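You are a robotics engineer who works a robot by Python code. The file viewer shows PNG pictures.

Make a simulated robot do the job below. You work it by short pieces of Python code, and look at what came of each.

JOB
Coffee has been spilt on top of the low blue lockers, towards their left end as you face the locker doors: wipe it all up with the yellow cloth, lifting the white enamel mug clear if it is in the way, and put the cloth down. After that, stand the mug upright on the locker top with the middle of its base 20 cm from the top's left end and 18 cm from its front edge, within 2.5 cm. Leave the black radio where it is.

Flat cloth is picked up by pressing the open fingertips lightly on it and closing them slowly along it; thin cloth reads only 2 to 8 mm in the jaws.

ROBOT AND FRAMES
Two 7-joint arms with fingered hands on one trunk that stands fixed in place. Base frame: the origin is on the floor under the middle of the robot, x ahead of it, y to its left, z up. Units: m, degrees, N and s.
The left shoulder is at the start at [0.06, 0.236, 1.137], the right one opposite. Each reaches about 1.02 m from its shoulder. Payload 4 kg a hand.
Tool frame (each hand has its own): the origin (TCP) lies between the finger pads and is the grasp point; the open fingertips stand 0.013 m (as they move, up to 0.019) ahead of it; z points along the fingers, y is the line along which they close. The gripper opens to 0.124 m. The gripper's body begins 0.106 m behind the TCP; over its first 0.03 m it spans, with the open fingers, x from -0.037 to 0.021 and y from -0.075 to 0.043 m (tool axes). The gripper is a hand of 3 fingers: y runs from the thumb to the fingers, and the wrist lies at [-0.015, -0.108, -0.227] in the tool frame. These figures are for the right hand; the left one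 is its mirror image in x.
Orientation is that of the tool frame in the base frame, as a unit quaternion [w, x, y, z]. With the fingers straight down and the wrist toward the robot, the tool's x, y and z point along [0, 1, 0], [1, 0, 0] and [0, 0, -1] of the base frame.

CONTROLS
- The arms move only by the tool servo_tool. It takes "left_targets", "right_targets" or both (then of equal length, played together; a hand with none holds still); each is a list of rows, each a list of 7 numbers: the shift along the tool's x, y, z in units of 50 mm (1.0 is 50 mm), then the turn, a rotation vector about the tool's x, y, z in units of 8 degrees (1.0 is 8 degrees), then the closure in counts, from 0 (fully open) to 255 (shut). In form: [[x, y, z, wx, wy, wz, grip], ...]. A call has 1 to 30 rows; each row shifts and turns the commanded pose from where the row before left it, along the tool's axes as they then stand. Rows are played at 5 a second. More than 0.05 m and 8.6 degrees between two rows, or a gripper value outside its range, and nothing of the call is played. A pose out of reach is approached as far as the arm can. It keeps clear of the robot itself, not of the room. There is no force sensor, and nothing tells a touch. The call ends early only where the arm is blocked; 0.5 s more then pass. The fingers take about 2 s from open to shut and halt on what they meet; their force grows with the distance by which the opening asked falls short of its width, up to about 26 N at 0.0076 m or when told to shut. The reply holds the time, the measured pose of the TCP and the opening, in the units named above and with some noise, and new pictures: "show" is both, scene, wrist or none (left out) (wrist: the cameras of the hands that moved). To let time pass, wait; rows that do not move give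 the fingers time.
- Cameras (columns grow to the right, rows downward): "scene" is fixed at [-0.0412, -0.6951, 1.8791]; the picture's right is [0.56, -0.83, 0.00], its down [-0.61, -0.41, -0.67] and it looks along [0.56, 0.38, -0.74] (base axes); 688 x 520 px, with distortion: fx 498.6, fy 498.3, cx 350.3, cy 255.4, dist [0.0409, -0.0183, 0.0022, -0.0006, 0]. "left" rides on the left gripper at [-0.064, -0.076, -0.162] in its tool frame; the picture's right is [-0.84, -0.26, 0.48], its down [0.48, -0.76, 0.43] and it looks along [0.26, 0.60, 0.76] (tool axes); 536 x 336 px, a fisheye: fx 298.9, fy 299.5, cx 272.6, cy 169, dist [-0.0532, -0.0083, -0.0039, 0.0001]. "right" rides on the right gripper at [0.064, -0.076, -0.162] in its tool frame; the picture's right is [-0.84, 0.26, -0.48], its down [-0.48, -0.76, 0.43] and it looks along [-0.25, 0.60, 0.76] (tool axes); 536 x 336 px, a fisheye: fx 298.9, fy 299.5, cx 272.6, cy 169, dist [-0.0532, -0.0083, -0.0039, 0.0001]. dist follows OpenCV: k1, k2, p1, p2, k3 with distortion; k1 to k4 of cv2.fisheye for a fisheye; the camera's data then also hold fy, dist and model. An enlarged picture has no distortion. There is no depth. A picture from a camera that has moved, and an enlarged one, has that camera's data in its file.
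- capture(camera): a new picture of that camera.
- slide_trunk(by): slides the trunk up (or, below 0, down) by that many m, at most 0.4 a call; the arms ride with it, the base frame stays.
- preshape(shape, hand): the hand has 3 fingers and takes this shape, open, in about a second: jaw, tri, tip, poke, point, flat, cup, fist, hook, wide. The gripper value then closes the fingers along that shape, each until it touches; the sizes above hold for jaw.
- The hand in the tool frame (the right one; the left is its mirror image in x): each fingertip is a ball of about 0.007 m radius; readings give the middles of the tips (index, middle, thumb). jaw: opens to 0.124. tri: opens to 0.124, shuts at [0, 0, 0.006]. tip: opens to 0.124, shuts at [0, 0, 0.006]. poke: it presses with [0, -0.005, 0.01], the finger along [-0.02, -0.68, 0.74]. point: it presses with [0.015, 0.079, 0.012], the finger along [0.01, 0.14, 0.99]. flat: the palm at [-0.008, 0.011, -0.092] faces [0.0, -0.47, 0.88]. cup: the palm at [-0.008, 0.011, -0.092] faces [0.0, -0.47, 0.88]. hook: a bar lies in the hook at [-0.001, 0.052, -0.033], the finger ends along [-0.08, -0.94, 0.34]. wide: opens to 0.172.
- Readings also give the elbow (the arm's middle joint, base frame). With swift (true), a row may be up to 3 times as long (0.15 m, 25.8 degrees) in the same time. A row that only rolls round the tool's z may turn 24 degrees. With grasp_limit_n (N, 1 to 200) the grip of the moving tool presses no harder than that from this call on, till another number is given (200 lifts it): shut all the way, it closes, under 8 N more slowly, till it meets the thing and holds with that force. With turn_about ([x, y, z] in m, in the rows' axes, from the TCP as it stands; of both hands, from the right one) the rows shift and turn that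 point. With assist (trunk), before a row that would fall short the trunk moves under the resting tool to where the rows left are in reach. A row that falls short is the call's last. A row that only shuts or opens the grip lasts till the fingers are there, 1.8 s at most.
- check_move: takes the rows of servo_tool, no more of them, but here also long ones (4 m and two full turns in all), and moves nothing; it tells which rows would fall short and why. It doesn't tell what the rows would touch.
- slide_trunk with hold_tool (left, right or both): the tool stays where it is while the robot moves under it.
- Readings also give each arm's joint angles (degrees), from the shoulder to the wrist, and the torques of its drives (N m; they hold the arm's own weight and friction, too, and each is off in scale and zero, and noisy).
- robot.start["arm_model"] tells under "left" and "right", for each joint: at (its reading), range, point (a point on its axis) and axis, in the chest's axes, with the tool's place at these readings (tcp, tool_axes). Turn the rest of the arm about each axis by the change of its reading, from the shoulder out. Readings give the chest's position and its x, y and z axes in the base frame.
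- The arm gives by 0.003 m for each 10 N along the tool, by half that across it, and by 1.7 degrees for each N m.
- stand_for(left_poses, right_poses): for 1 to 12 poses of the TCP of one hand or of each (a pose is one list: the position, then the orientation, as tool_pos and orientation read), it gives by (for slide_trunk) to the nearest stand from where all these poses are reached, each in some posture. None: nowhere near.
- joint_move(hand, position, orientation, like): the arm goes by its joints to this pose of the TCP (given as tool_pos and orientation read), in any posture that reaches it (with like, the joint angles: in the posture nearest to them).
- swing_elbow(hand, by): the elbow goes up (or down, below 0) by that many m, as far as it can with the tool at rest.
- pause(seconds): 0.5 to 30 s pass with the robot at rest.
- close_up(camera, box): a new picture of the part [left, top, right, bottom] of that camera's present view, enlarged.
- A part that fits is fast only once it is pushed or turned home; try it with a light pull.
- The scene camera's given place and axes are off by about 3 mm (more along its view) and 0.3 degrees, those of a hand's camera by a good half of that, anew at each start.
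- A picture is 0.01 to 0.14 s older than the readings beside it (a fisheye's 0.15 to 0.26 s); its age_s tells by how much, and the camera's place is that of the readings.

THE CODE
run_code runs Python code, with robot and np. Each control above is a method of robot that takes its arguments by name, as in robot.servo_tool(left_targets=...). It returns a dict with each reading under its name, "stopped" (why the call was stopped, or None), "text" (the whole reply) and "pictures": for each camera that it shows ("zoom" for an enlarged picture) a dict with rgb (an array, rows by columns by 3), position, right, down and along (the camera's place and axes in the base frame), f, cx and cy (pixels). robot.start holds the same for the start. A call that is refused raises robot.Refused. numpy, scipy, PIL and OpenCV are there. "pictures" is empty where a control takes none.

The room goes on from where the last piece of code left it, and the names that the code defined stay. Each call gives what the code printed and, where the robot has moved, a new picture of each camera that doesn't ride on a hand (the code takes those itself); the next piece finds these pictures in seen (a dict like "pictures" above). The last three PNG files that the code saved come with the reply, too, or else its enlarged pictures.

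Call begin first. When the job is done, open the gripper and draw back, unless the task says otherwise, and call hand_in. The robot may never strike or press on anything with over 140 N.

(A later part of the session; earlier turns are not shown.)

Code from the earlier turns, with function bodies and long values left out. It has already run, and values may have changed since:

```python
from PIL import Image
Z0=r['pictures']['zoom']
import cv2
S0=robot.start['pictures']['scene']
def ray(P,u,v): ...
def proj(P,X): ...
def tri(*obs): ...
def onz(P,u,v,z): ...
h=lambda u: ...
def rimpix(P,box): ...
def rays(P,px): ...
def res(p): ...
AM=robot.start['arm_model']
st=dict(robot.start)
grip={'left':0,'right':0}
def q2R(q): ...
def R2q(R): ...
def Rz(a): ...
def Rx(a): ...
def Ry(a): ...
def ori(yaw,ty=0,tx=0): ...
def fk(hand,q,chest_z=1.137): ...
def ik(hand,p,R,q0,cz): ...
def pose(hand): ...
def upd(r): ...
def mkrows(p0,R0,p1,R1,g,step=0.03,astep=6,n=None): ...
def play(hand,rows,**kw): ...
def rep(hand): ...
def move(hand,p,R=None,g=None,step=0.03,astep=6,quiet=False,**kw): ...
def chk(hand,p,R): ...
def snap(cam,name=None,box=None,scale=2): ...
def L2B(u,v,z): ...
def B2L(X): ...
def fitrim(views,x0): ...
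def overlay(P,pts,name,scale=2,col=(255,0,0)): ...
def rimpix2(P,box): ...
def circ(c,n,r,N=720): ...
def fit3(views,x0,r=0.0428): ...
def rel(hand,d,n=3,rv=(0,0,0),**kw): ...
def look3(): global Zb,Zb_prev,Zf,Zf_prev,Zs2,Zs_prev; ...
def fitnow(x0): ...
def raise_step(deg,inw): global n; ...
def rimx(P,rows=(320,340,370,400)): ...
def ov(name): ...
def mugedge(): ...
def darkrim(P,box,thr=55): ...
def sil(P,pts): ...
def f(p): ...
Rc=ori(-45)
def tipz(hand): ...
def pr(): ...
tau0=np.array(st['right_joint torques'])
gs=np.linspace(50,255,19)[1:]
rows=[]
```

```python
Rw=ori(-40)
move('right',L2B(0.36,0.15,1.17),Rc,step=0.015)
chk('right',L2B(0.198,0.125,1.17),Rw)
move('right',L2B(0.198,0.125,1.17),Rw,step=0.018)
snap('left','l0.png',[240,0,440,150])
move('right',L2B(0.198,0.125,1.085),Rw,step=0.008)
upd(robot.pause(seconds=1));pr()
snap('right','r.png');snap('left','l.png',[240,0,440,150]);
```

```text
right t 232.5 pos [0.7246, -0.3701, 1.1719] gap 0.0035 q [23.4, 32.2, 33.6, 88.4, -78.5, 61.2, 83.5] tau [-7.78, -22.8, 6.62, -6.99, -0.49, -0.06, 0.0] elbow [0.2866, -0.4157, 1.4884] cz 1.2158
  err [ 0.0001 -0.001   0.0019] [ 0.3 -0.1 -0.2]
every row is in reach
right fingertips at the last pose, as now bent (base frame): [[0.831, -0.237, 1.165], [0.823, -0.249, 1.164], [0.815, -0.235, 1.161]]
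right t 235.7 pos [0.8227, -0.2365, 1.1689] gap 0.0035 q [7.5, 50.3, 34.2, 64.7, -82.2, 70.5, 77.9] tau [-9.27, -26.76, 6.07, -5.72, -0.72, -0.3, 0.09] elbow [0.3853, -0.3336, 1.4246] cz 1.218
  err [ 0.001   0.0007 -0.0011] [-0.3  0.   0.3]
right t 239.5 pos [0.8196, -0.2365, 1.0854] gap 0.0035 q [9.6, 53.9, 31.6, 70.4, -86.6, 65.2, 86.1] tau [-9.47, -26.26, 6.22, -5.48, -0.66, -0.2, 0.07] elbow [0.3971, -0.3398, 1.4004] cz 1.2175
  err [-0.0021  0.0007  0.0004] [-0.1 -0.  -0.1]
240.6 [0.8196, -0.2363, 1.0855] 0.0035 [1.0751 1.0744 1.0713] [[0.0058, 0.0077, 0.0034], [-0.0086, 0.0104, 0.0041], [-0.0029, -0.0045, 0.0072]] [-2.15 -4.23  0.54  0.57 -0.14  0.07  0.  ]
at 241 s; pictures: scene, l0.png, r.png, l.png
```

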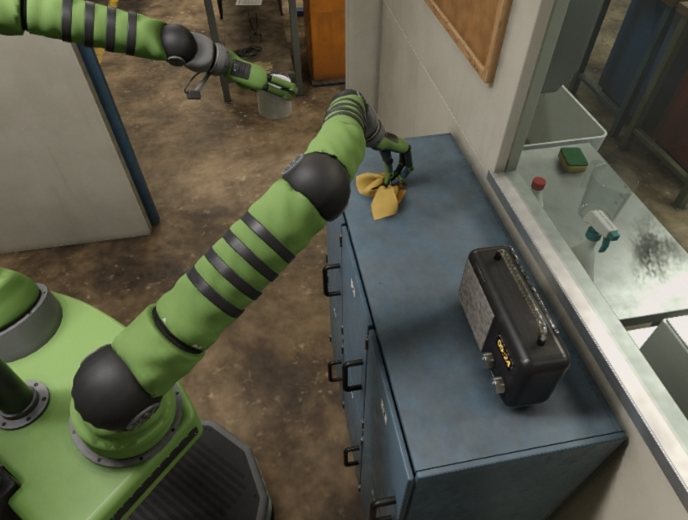

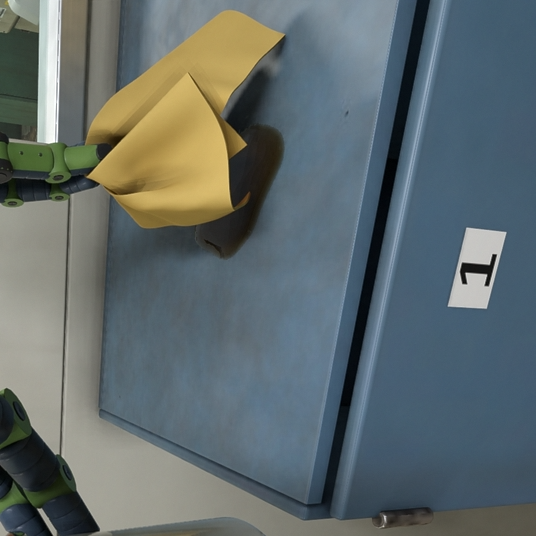

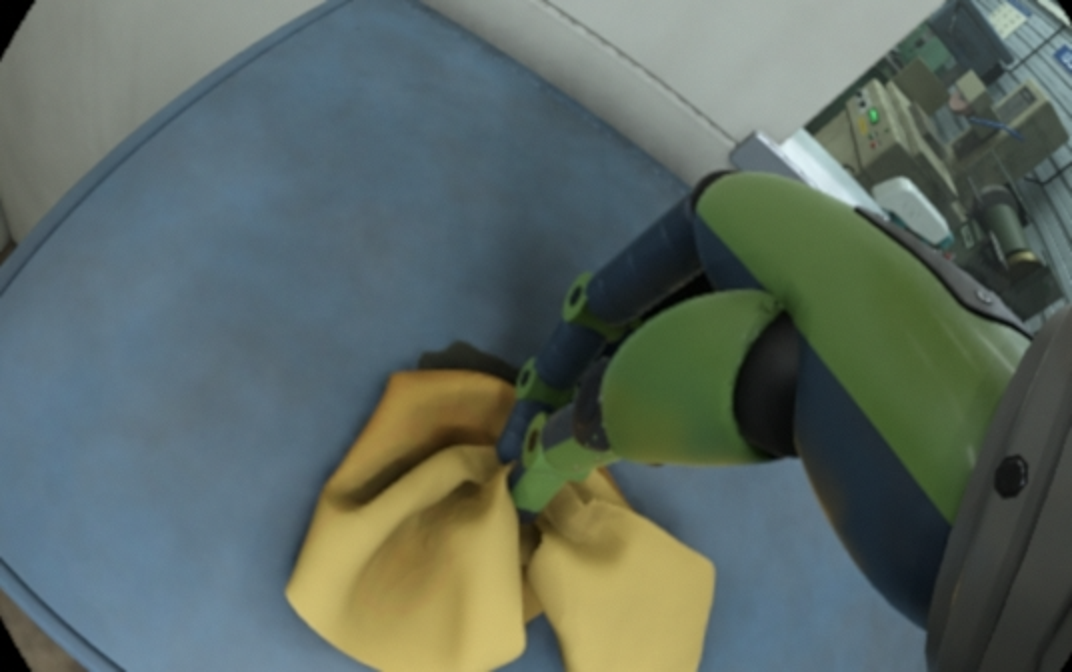

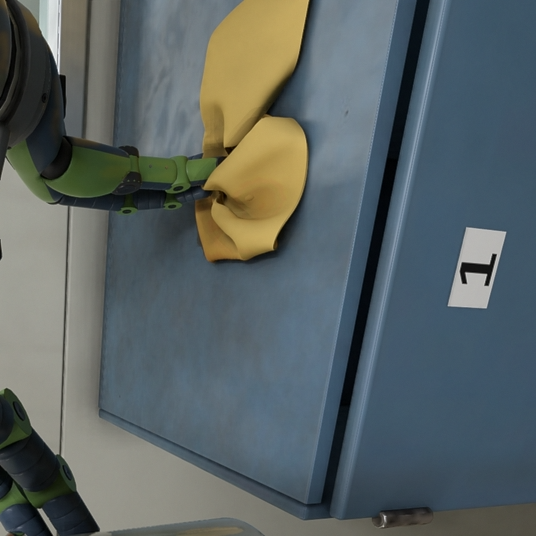

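```python
tau0=np.array(st['right_joint torques'])
for i in range(5):
    play('right',[[0,0,0.001/0.05,0,0,0,255]]*2);pr()
    if (np.array(st['right_joint torques'])-tau0)[1]>2.5 or st['right_tool_pos'][2]<1.0775: break
def path(hand,pts,step=0.008):
    p,R=pose(hand);rows=[];cur=np.array([p[0],p[1],0.])
    for q in pts:
        q=np.array([q[0],q[1],0.]);rows+=mkrows(cur,R,q,R,grip[hand],step);cur=q
    return play(hand,rows)
cen=np.array([0.198,0.135])
pts=[L2B(cen[0]+0.035*np.cos(a),cen[1]+0.04*np.sin(a),0) for a in np.radians(np.arange(90,90+361,15))]
print(ik('right',L2B(0.16,0.17,1.078),Rw,np.array(st['right_joint angles']),1.2175))
path('right',pts,0.012);pr()
upd(robot.pause(seconds=0.5))
snap('right','r.png');snap('left','l.png',[240,0,440,150]);
```

```text
241.3 [0.8214, -0.2372, 1.0822] 0.0035 [1.0718 1.0711 1.068 ] [[0.0058, 0.0077, 0.0034], [-0.0086, 0.0104, 0.0041], [-0.0029, -0.0045, 0.0072]] [-0.55  0.17  0.09 -0.07  0.06 -0.09 -0.09]
242.6 [0.8199, -0.2376, 1.0828] 0.0035 [1.0724 1.0717 1.0686] [[0.0058, 0.0077, 0.0034], [-0.0086, 0.0104, 0.0041], [-0.0029, -0.0045, 0.0072]] [ 0.12  0.83 -0.74  0.75 -0.01 -0.1   0.02]
243.3 [0.8207, -0.2377, 1.0791] 0.0035 [1.0687 1.068  1.0649] [[0.0058, 0.0077, 0.0034], [-0.0086, 0.0104, 0.0041], [-0.0029, -0.0045, 0.0072]] [ 0.58  1.8  -0.69  0.34  0.09 -0.07  0.  ]
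244.0 [0.8198, -0.237, 1.0793] 0.0035 [1.0689 1.0682 1.0651] [[0.0058, 0.0077, 0.0034], [-0.0086, 0.0104, 0.0041], [-0.0029, -0.0045, 0.0072]] [ 0.72  2.12 -0.96  1.36  0.2  -0.04 -0.01]
244.7 [0.821, -0.2381, 1.0772] 0.0035 [1.0668 1.0661 1.063 ] [[0.0058, 0.0077, 0.0034], [-0.0086, 0.0104, 0.0041], [-0.0029, -0.0045, 0.0072]] [ 1.34  4.58 -1.68  1.75  0.52  0.   -0.01]
(array([  6.,  65.,  32.,  47., -85.,  66.,  73.]), np.float64(0.0))
251.1 [0.8548, -0.2705, 1.0773] 0.0033 [1.0664 1.0662 1.0631] [[0.0062, 0.0083, 0.0039], [-0.0086, 0.0104, 0.0041], [-0.0029, -0.0045, 0.0072]] [-0.71  1.29 -1.47  0.64  0.22 -0.41  0.1 ]
at 252 s; pictures: scene, r.png, l.png
```

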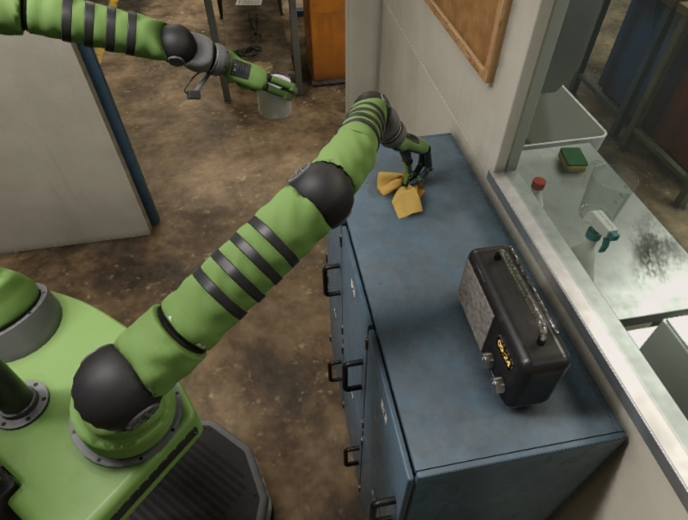

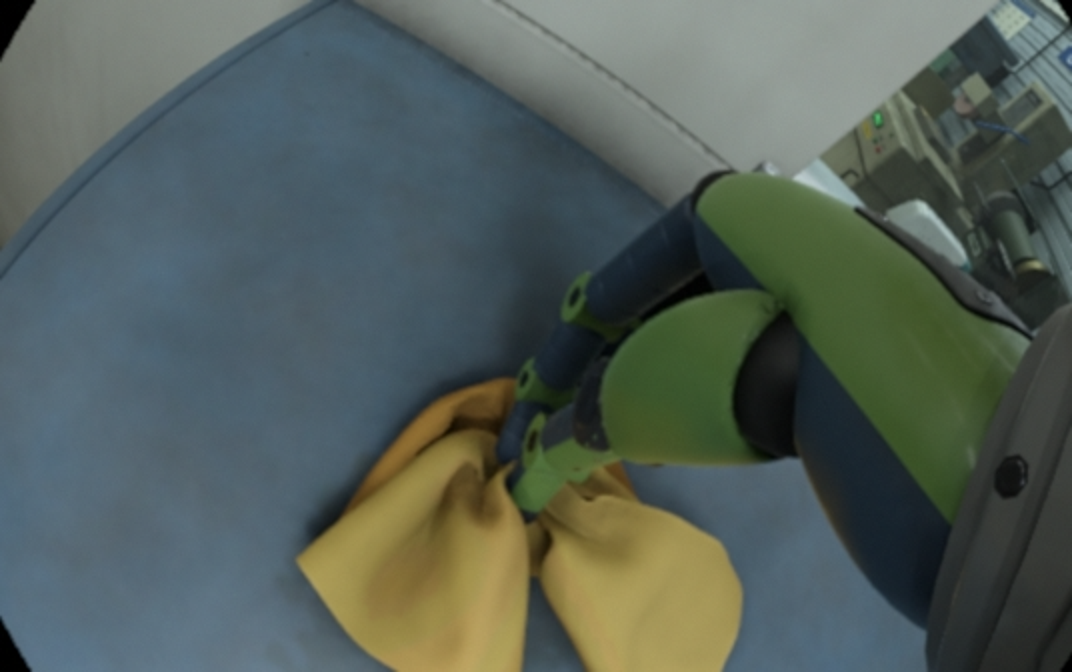

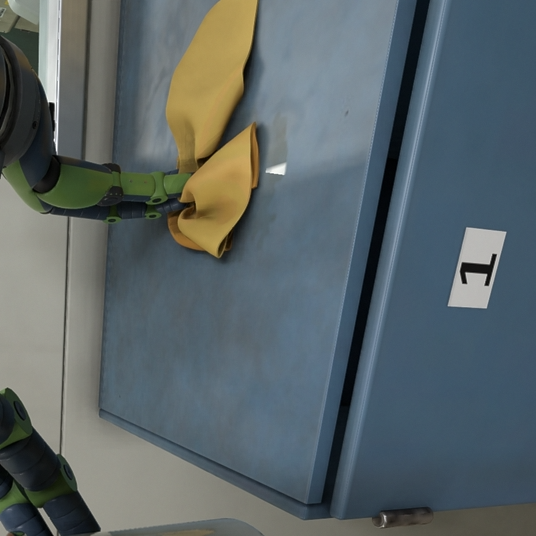

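```python
Zw=snap('left',None,[240,0,440,150])
for u,v in [(275,168),(280,130),(265,215)]: print(B2L(onz(Zw,u,v,1.061)))
pts=[]
for k,v in enumerate(np.arange(0.18,0.055,-0.02)):
    us=(0.15,0.25) if k%2==0 else (0.25,0.15)
    pts+=[L2B(us[0],v,0),L2B(us[1],v,0)]
path('right',pts,0.0125);pr()
snap('left','l0.png',[240,0,440,150])
p,_=pose('right')
move('right',p+[0,0,0.07],step=0.012)
move('right',L2B(0.42,0.15,1.17),Rc,step=0.02)
upd(robot.pause(seconds=0.5))
snap('right','r.png');snap('left','l.png',[290,0,400,85]);
```

```text
[0.1965 0.0771 1.061 ]
[0.2169 0.0772 1.061 ]
[0.1707 0.0811 1.061 ]
267.5 [0.7401, -0.2305, 1.0762] 0.0032 [1.0657 1.0651 1.0624] [[0.0064, 0.0067, 0.0036], [-0.0086, 0.0104, 0.0041], [-0.0015, -0.0042, 0.0068]] [ 3.65  4.89 -1.61  1.84  0.47  0.51 -0.19]
right t 269.2 pos [0.7401, -0.2293, 1.1439] gap 0.0032 q [11.7, 40.2, 34.2, 88.1, -83.4, 66.6, 92.4] tau [-8.25, -23.95, 6.92, -6.46, -0.55, 0.06, 0.0] elbow [0.3384, -0.3678, 1.4693] cz 1.2172
  err [ 0.      0.0012 -0.0023] [-0.   0.1 -0. ]
right t 272.0 pos [0.6825, -0.4114, 1.1689] gap 0.0032 q [28.9, 25.6, 32.3, 95.8, -76.7, 55.3, 81.9] tau [-6.18, -21.88, 5.71, -7.18, -0.48, -0.21, -0.05] elbow [0.246, -0.4298, 1.5158] cz 1.2159
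  err [ 0.0005  0.     -0.0011] [0.1 0.3 0. ]
at 273 s; pictures: scene, l0.png, r.png, l.png
```

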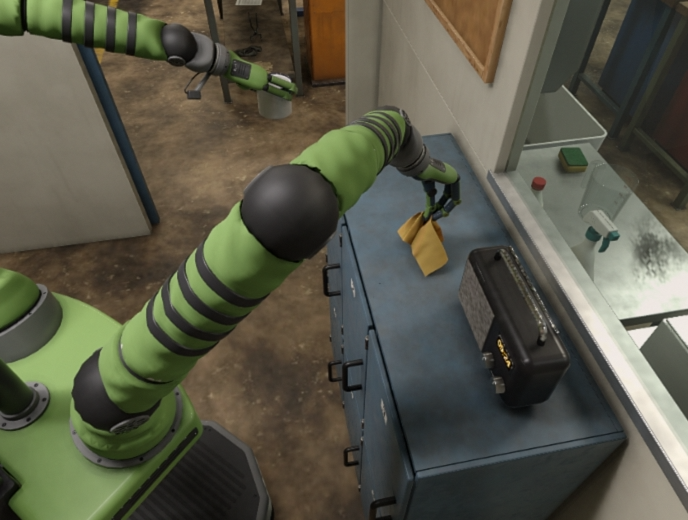

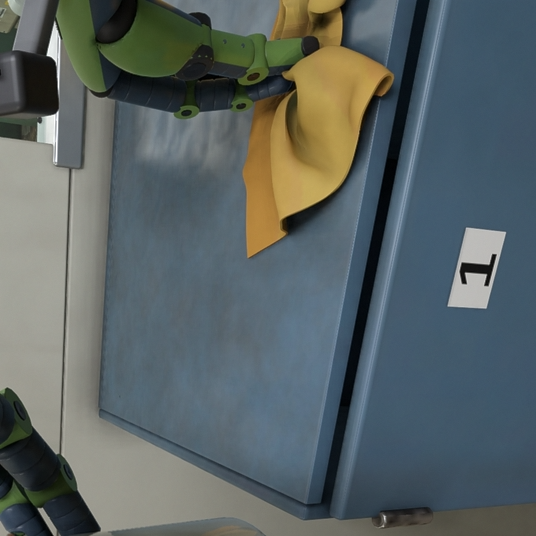

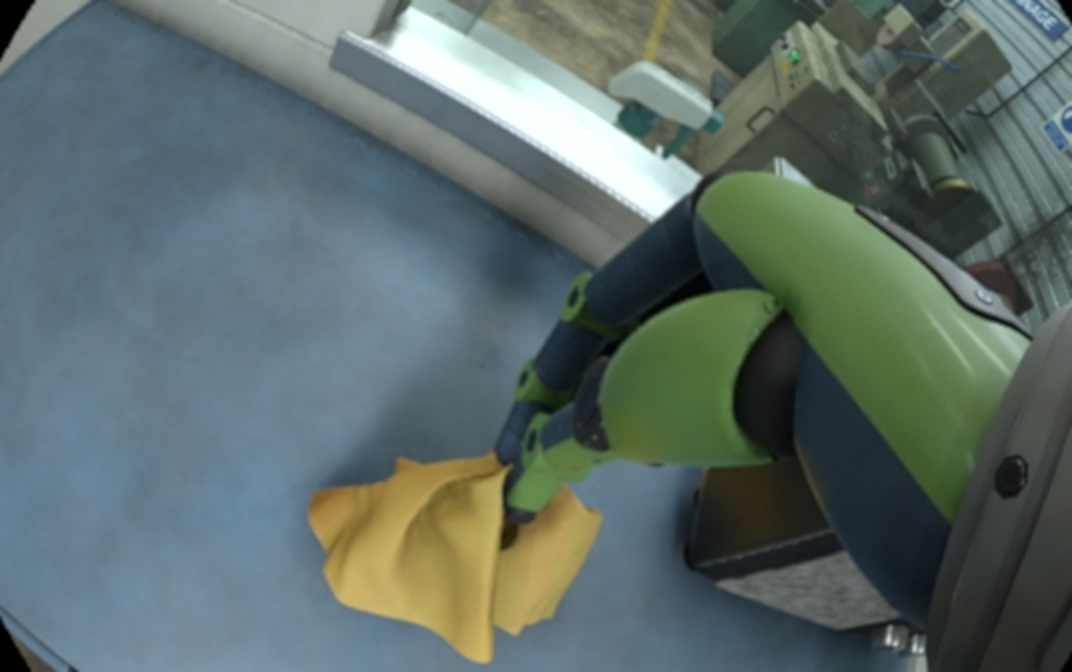

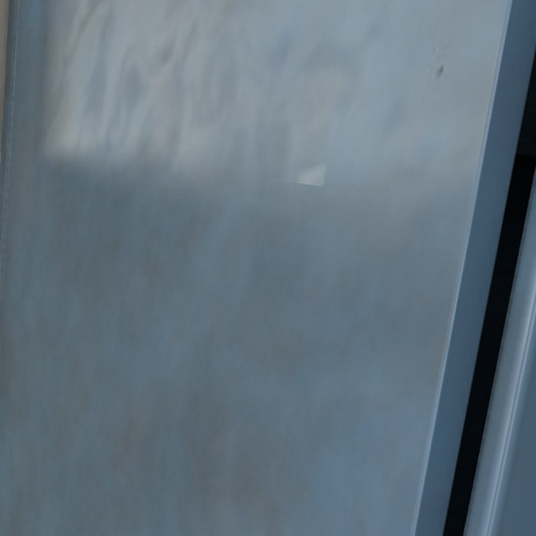

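```python
def enh(P,name,gain=5):
    im=P['rgb'].astype(float);im=cv2.GaussianBlur(im,(0,0),1.2);bg=cv2.GaussianBlur(im,(0,0),50)
    Image.fromarray(np.hstack([P['rgb'],np.clip(128+gain*(im-bg),0,255).astype(np.uint8)])).save(name)
Zw=snap('left',None,[305,0,385,70]);enh(Zw,'e1.png',8)
Zx=snap('scene',None,[345,150,435,220]);enh(Zx,'e2.png',8)
Zy=snap('right',None,[0,90,130,270]);enh(Zy,'e3.png',8)
```

```text
at 273 s; pictures: e1.png, e2.png, e3.png
```

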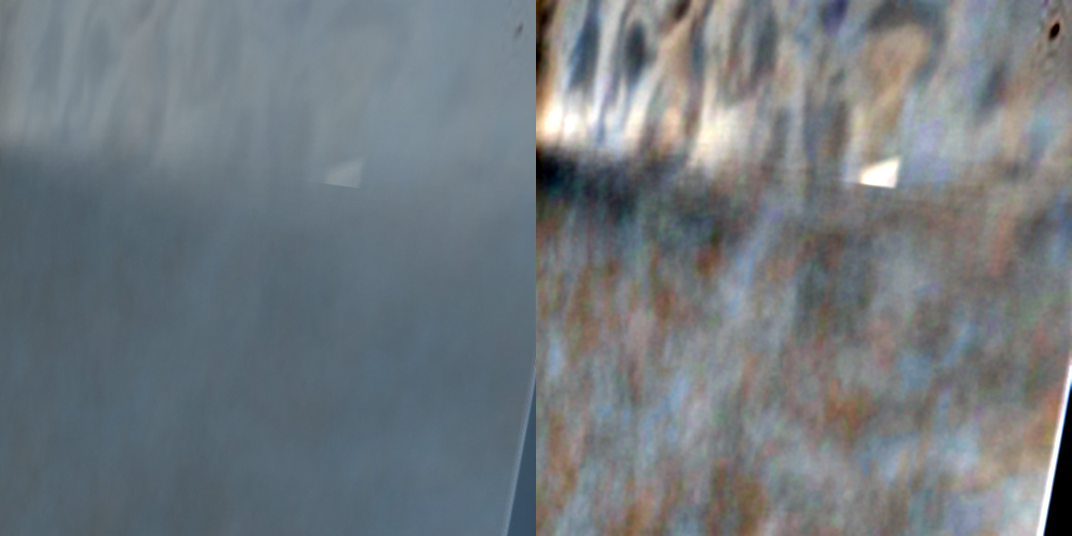

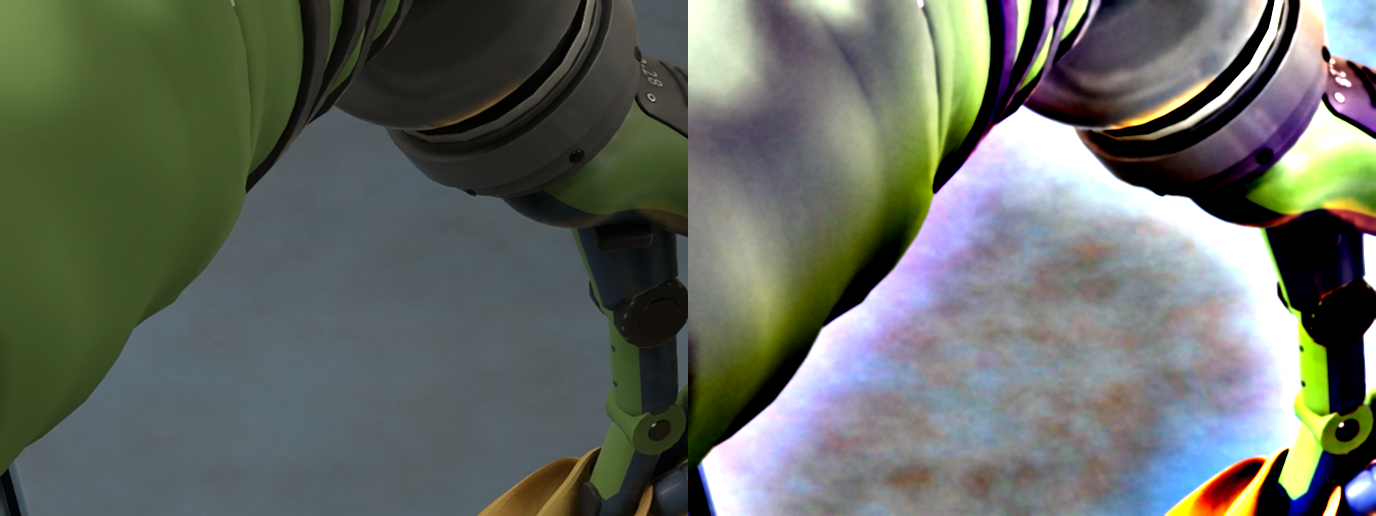

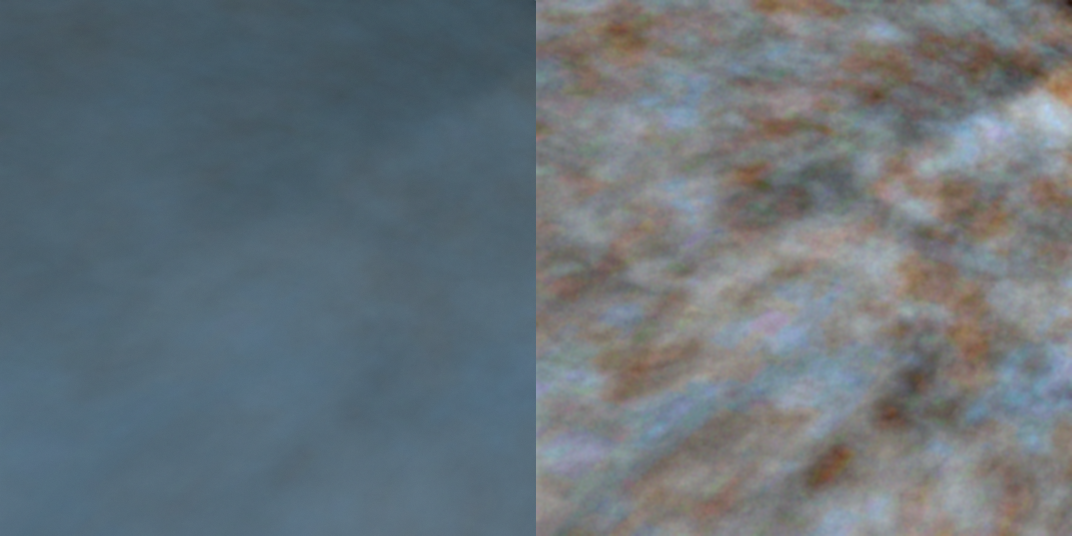

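```python
move('right',L2B(0.27,0.10,1.17),Rw,step=0.02,quiet=True)
move('right',L2B(0.16,0.10,1.16),Rw,step=0.02,quiet=True)
move('right',L2B(0.20,0.09,1.086),Rw,step=0.008)
tau0=np.array(st['right_joint torques'])
for i in range(7):
    play('right',[[0,0,0.001/0.05,0,0,0,255]]*2);pr()
    if (np.array(st['right_joint torques'])-tau0)[1]>3.5 or st['right_tool_pos'][2]<1.0770: break
snap('left','l0.png',[240,0,440,150])
pts=[]
for k,u in enumerate(np.arange(0.15,0.255,0.02)):
    vs=(0.06,0.18) if k%2==0 else (0.18,0.06)
    pts+=[L2B(u,vs[0],0),L2B(u,vs[1],0)]
path('right',pts,0.0125);pr()
snap('right','r.png');snap('left','l.png',[240,0,440,150]);
```

```text
right t 280.3 pos [0.7941, -0.2138, 1.0854] gap 0.0028 q [8.5, 50.8, 30.5, 77.0, -85.9, 64.5, 90.8] tau [-8.39, -26.04, 6.0, -5.69, -0.58, -0.08, 0.03] elbow [0.3899, -0.34, 1.4176] cz 1.2155
  err [-0.0015  0.     -0.0006] [ 0.5 -0.   0.2]
281.0 [0.7947, -0.2141, 1.084] 0.0028 [1.0734 1.0732 1.0702] [[0.0064, 0.0067, 0.0036], [-0.0083, 0.0098, 0.0037], [-0.0015, -0.0042, 0.0068]] [-0.12  1.03  0.12  0.08 -0.08 -0.02  0.02]
281.8 [0.7958, -0.2126, 1.0826] 0.0028 [1.072  1.0715 1.0688] [[0.0064, 0.0067, 0.0036], [-0.0084, 0.0097, 0.004], [-0.0015, -0.0042, 0.0068]] [ 0.24  1.27  0.37 -0.36  0.01 -0.03 -0.1 ]
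282.5 [0.7947, -0.2143, 1.0811] 0.0028 [1.0705 1.07   1.0673] [[0.0064, 0.0067, 0.0036], [-0.0084, 0.0097, 0.004], [-0.0015, -0.0042, 0.0068]] [-0.2   1.44  0.    0.42  0.04 -0.02  0.02]
283.1 [0.7948, -0.2143, 1.0792] 0.0028 [1.0686 1.0681 1.0654] [[0.0064, 0.0067, 0.0036], [-0.0084, 0.0097, 0.004], [-0.0015, -0.0042, 0.0068]] [-0.38  2.02 -0.16  0.58  0.1  -0.07  0.  ]
283.8 [0.7947, -0.2141, 1.0781] 0.0028 [1.0675 1.067  1.0643] [[0.0064, 0.0067, 0.0036], [-0.0084, 0.0097, 0.004], [-0.0015, -0.0042, 0.0068]] [ 1.07  3.43 -0.77  0.67  0.37 -0.11 -0.07]
284.3 [0.7945, -0.2141, 1.0779] 0.002 [1.0672 1.0662 1.0641] [[0.0082, 0.0068, 0.0037], [-0.008, 0.0097, 0.0046], [-0.0015, -0.0042, 0.0068]] [ 0.75  4.93 -1.02  1.44  0.34 -0.26  0.02]
301.4 [0.7395, -0.2287, 1.0763] 0.0019 [1.0656 1.0647 1.0625] [[0.0082, 0.0068, 0.0037], [-0.008, 0.0097, 0.0046], [-0.0015, -0.0042, 0.0068]] [ 0.86  6.81 -0.08  2.99  1.2   0.   -0.09]
at 303 s; pictures: scene, l0.png, r.png, l.png
```

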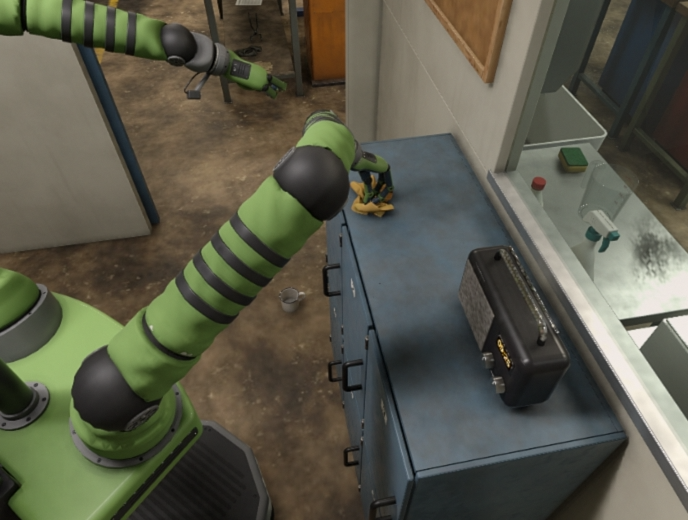

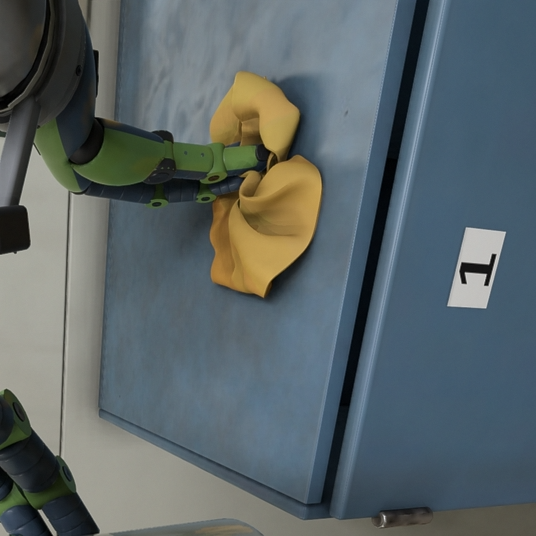

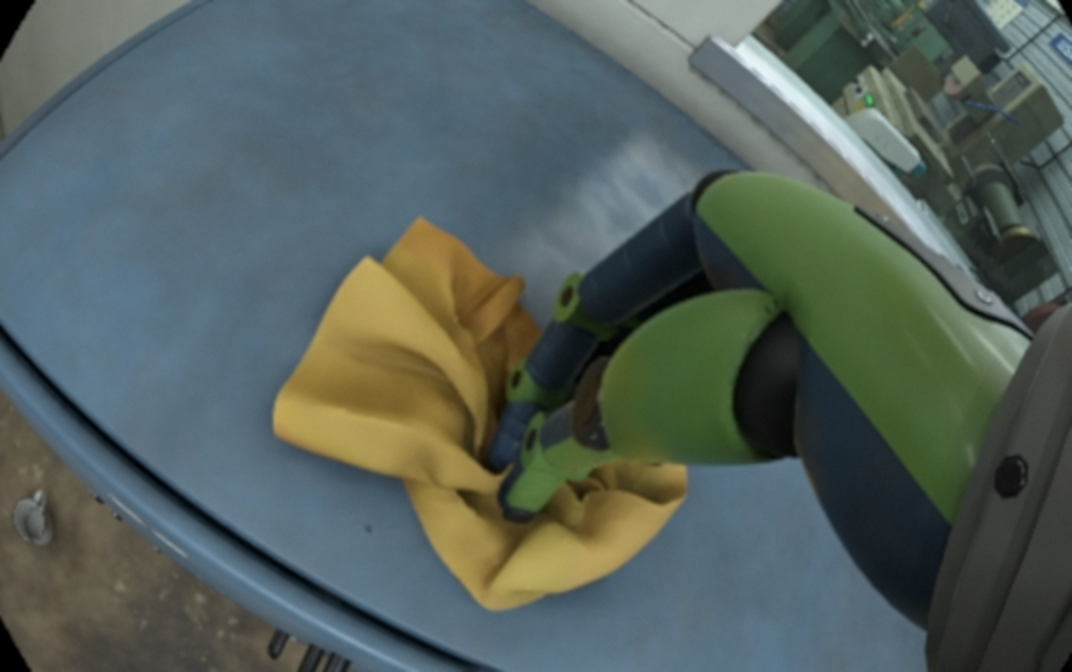

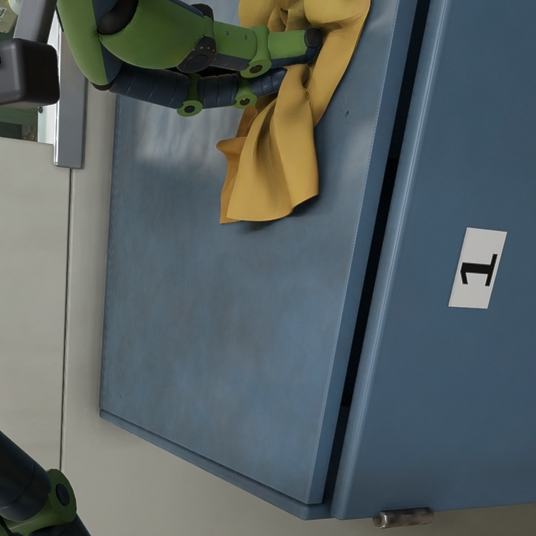

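```python
pts=[]
for k,v in enumerate((0.065,0.08,0.095,0.11,0.08)):
    us=(0.15,0.25) if k%2==0 else (0.25,0.15)
    pts+=[L2B(us[0],v,0),L2B(us[1],v,0)]
pts+=[L2B(0.29,0.10,0)]
path('right',pts,0.01);pr()
p,_=pose('right')
move('right',p+[0,0,0.07],step=0.012,quiet=True)
move('right',L2B(0.45,0.16,1.19),Rc,step=0.02)
upd(robot.pause(seconds=0.5))
Zw=snap('left',None,[305,0,385,70]);enh(Zw,'e1.png',8)
snap('right','r.png');
```

```text
321.9 [0.7392, -0.2811, 1.0765] 0.0019 [1.0658 1.0649 1.0627] [[0.0082, 0.0068, 0.0037], [-0.008, 0.0097, 0.0046], [-0.0015, -0.0042, 0.0068]] [ 3.26  4.32 -1.56  1.03  0.38  0.38 -0.16]
right t 326.5 pos [0.6694, -0.4419, 1.1909] gap 0.0019 q [33.5, 22.6, 34.6, 95.8, -74.1, 54.0, 77.0] tau [-5.89, -20.48, 6.17, -7.52, -0.6, -0.21, -0.04] elbow [0.2242, -0.4331, 1.5216] cz 1.2173
  err [ 0.0016 -0.0022  0.0009] [0.1 0.  0.3]
at 330 s; pictures: scene, e1.png, r.png
```

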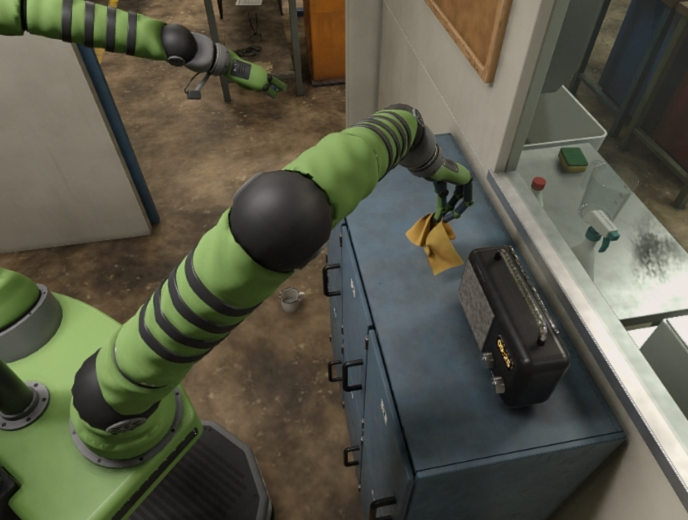

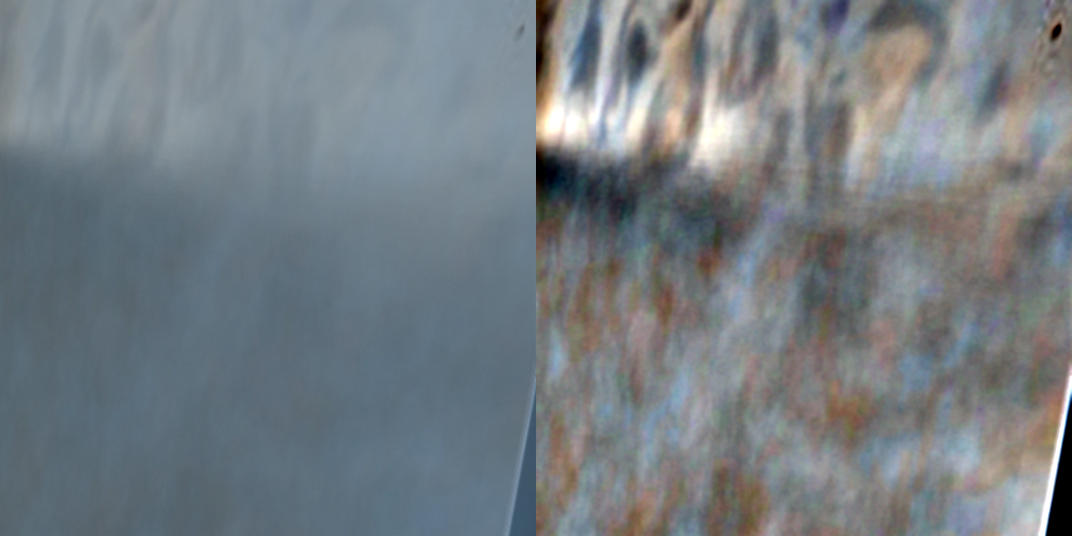

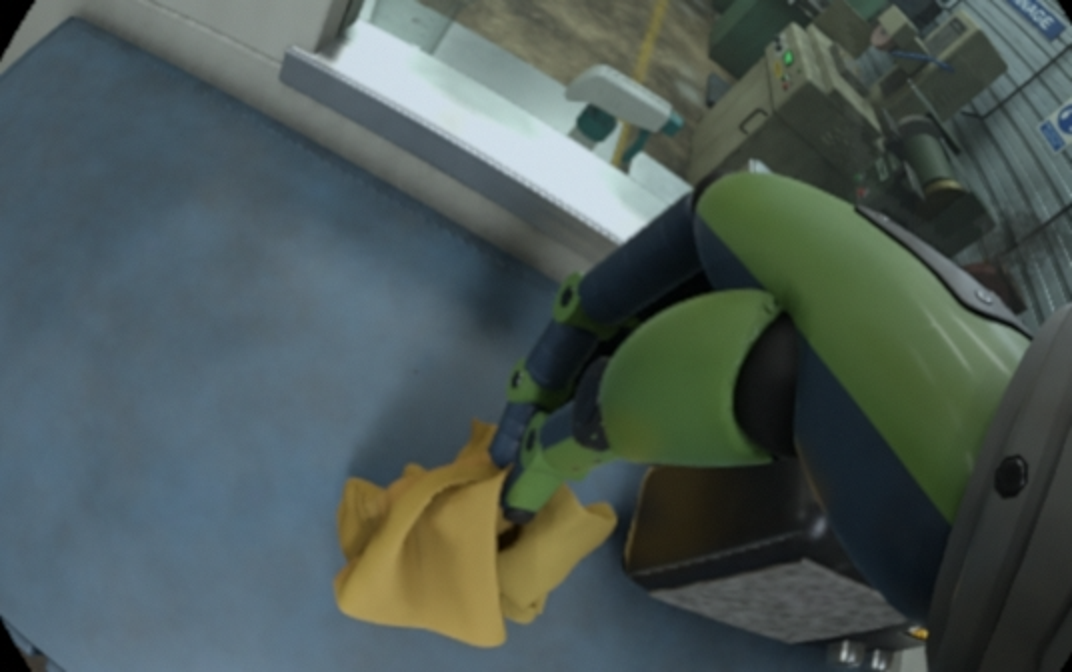

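```python
Zf1=snap('scene','f1.png',[262,278,322,323])
Lf=snap('left','f2.png')
rep('left');print(st['trunk travel left (down, up)'])
print(onz(S0,290,296,0.08),onz(S0,290,305,0.0))
```

```text
left t 327.3 pos [0.7697, 0.0806, 1.2521] gap 0.0 q [5.6, 30.4, 29.6, 97.1, -69.7, 12.9, -24.4] tau [-7.35, -17.91, 7.71, -7.34, -0.09, -0.88, 0.0] elbow [0.2918, 0.3509, 1.52] cz 1.2173
[-0.58, 0.01]
[0.9589 0.3124 0.08  ] [0.9619 0.3239 0.    ]
at 333 s; pictures: f1.png, f2.png
```

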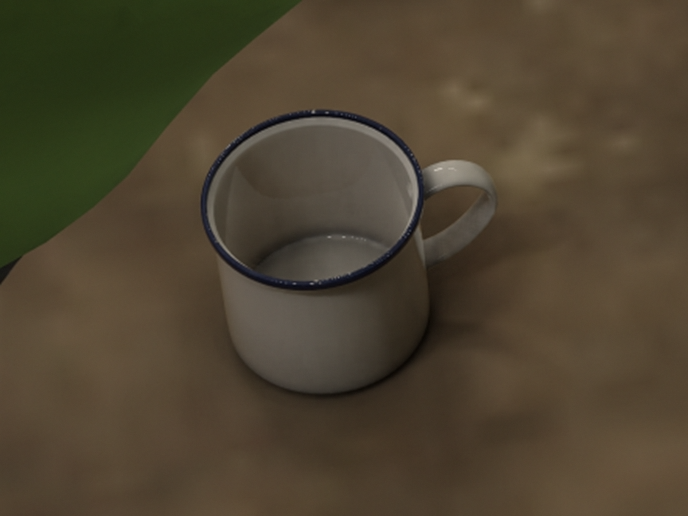

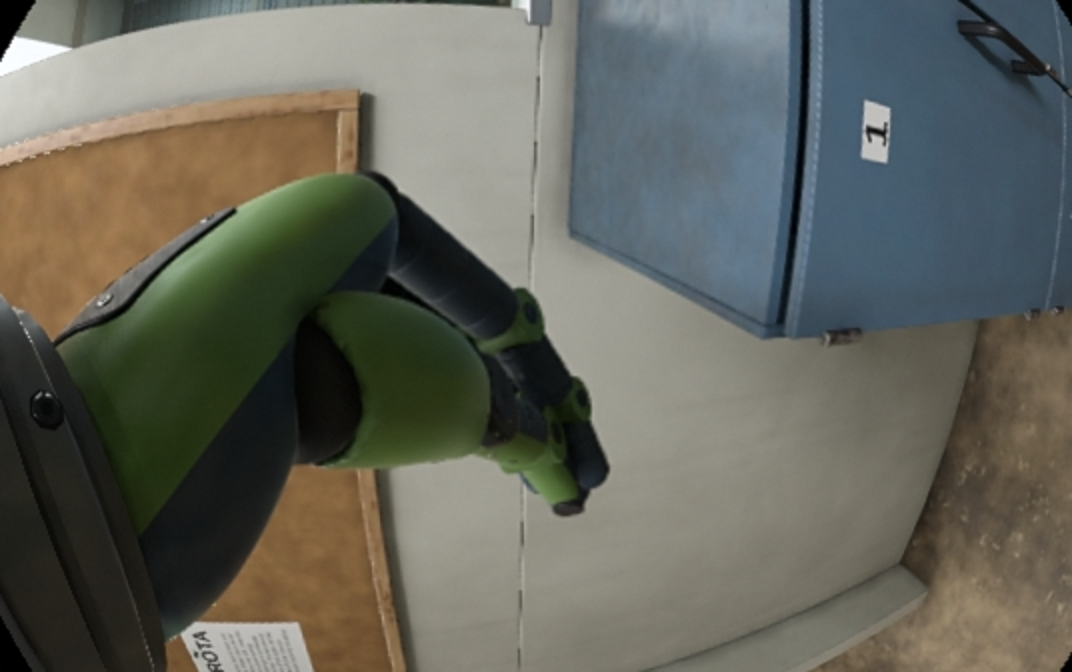

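```python
mf=onz(Zf1,313,199,0.08);print(mf,np.linalg.norm(onz(Zf1,203,210,0.08)-onz(Zf1,423,188,0.08)),'handle',onz(Zf1,494,190,0.06))
move('right',L2B(0.45,0.18,1.17),Rc,step=0.02,quiet=True)
move('right',L2B(0.44,0.19,1.087),Rc,step=0.008)
play('right',[[0.002*(-1)**i,0,0,0,0,0,int(g)] for i,g in enumerate(np.linspace(240,100,8))]);grip['right']=100
p,_=pose('right')
move('right',p+[0,0,0.05],step=0.008,quiet=True)
snap('right','r0.png')
move('right',L2B(0.45,0.15,1.27),Rc,step=0.02)
upd(robot.pause(seconds=0.5))
snap('right','r.png');
```

```text
[0.9602 0.3171 0.08  ] 0.08712303192071581 handle [1.0156 0.271  0.06  ]
right t 338.8 pos [0.6948, -0.4532, 1.0884] gap 0.0019 q [31.6, 31.9, 28.0, 96.0, -85.2, 48.2, 86.9] tau [-6.78, -22.63, 5.7, -6.24, -0.51, -0.2, 0.0] elbow [0.2709, -0.4472, 1.4781] cz 1.2173
  err [-0.0012  0.0007  0.0014] [ 0.  -0.1  0.3]
right t 348.7 pos [0.6619, -0.4292, 1.2681] gap 0.075 q [31.4, 18.2, 36.7, 90.6, -66.8, 60.8, 69.7] tau [-5.86, -19.93, 5.69, -6.94, -0.45, -0.31, 0.05] elbow [0.2051, -0.4211, 1.5419] cz 1.2171
  err [ 0.0012  0.0034 -0.0019] [ 0.   0.  -0.3]
at 350 s; pictures: scene, r0.png, r.png
```

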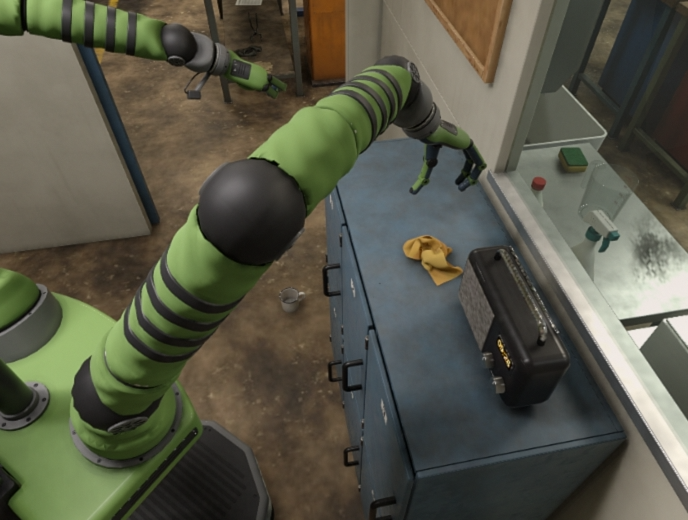

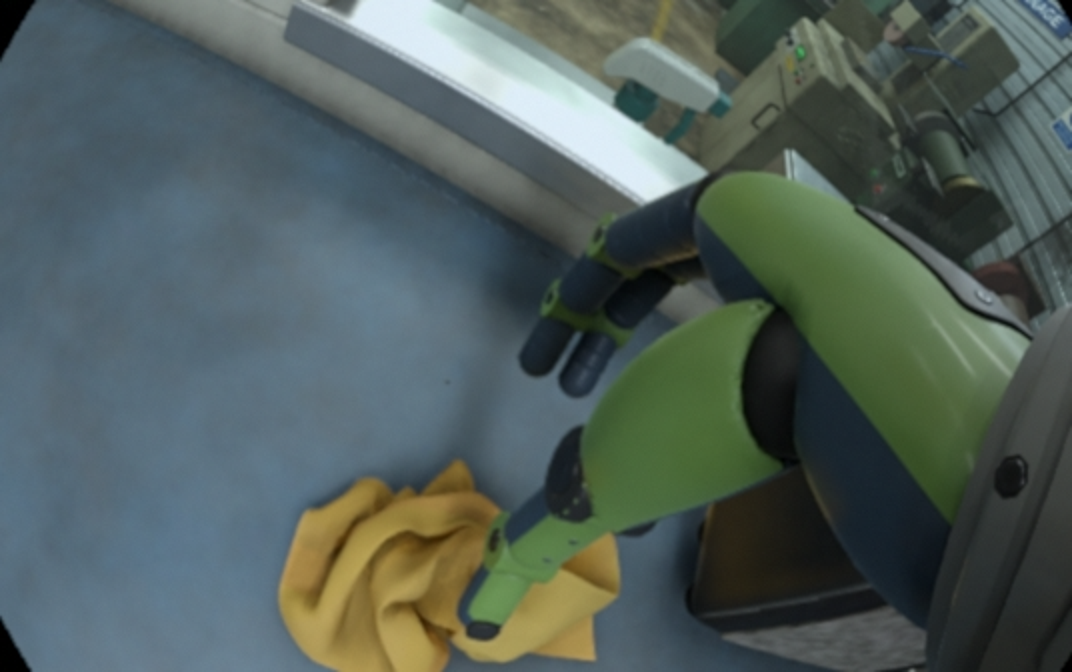

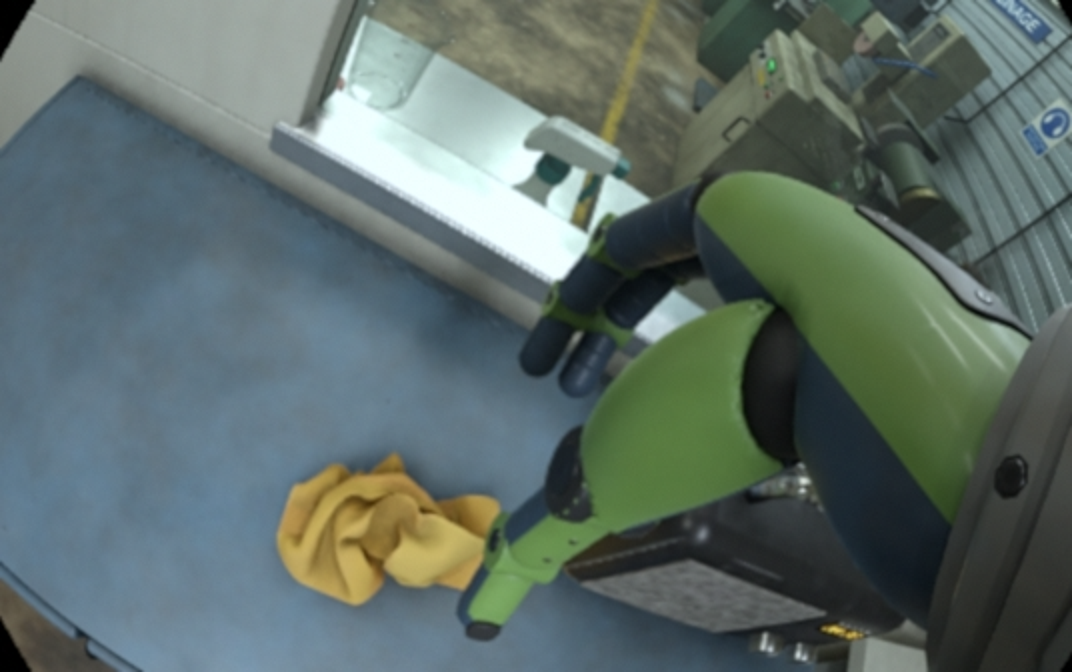

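```python
m=AM['left'];q=np.array(m['at'],float)
for e in (2,8,12,16,20,25,30):
    q[3]=e;_,_,pts=fk('left',q);print(e,np.linalg.norm(pts[5]-pts[1]).round(4),end='; ')
print()
chk('right',[0.30,-0.25,1.30],ori(0))
move('right',[0.30,-0.25,1.30],ori(0),g=0,step=0.03)
Rf=ori(5,0,-20)
chk('left',[0.68,0.30,1.12],Rf)
```

```text
2 0.7703; 8 0.7727; 12 0.7731; 16 0.7725; 20 0.771; 25 0.7678; 30 0.7632; 
every row is in reach
right fingertips at the last pose, as now bent (base frame): [[0.343, -0.244, 1.294], [0.344, -0.261, 1.295], [0.253, -0.253, 1.294]]
right t 356.5 pos [0.298, -0.2526, 1.2982] gap 0.1223 q [4.8, -42.9, 16.3, 140.2, -15.5, 47.6, 10.6] tau [2.23, 4.96, 0.96, -8.76, -0.08, -0.86, -0.06] elbow [-0.1805, -0.316, 1.5248] cz 1.2166
  err [-0.002  -0.0026 -0.0018] [-0.2  0.1  0.2]
every row is in reach
left fingertips at the last pose, as now bent (base frame): [[0.682, 0.292, 1.116], [0.688, 0.309, 1.117], [0.681, 0.302, 1.114]]
at 357 s; pictures: scene
```

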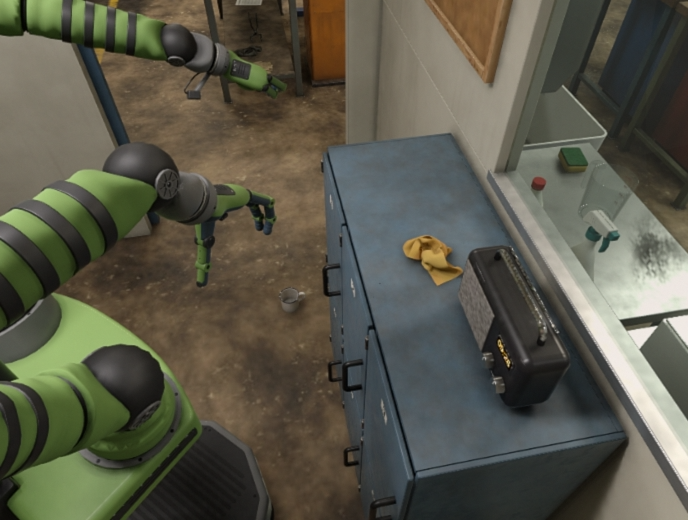

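```python
Zc0=snap('scene',None,[300,110,520,280])
a=cv2.GaussianBlur(Zc0['rgb'].astype(float),(0,0),1.5);b=cv2.GaussianBlur(Z0['rgb'].astype(float),(0,0),1.5)
k=np.median(b[100:180,300:450].reshape(-1,3),0)/np.median(a[100:180,300:450].reshape(-1,3),0)
Image.fromarray(np.hstack([Zc0['rgb'],np.clip(128+10*(a*k-b),0,255).astype(np.uint8)])).save('d.png')
Zx=snap('scene',None,[350,155,430,215]);enh(Zx,'e2.png',10)
grip['left']=0
move('left',[0.68,0.30,1.12],Rf,step=0.03)
```

```text
left t 366.8 pos [0.6807, 0.2985, 1.1189] gap 0.1182 q [46.2, 29.4, 51.2, 120.4, -133.8, 37.1, 104.7] tau [-6.47, -16.22, 8.57, -5.79, -0.68, 0.18, 0.02] elbow [0.2338, 0.4753, 1.4868] cz 1.2168
  err [ 0.0007 -0.0015 -0.0011] [-0.  -0.1  0.2]
at 367 s; pictures: scene, d.png, e2.png
```

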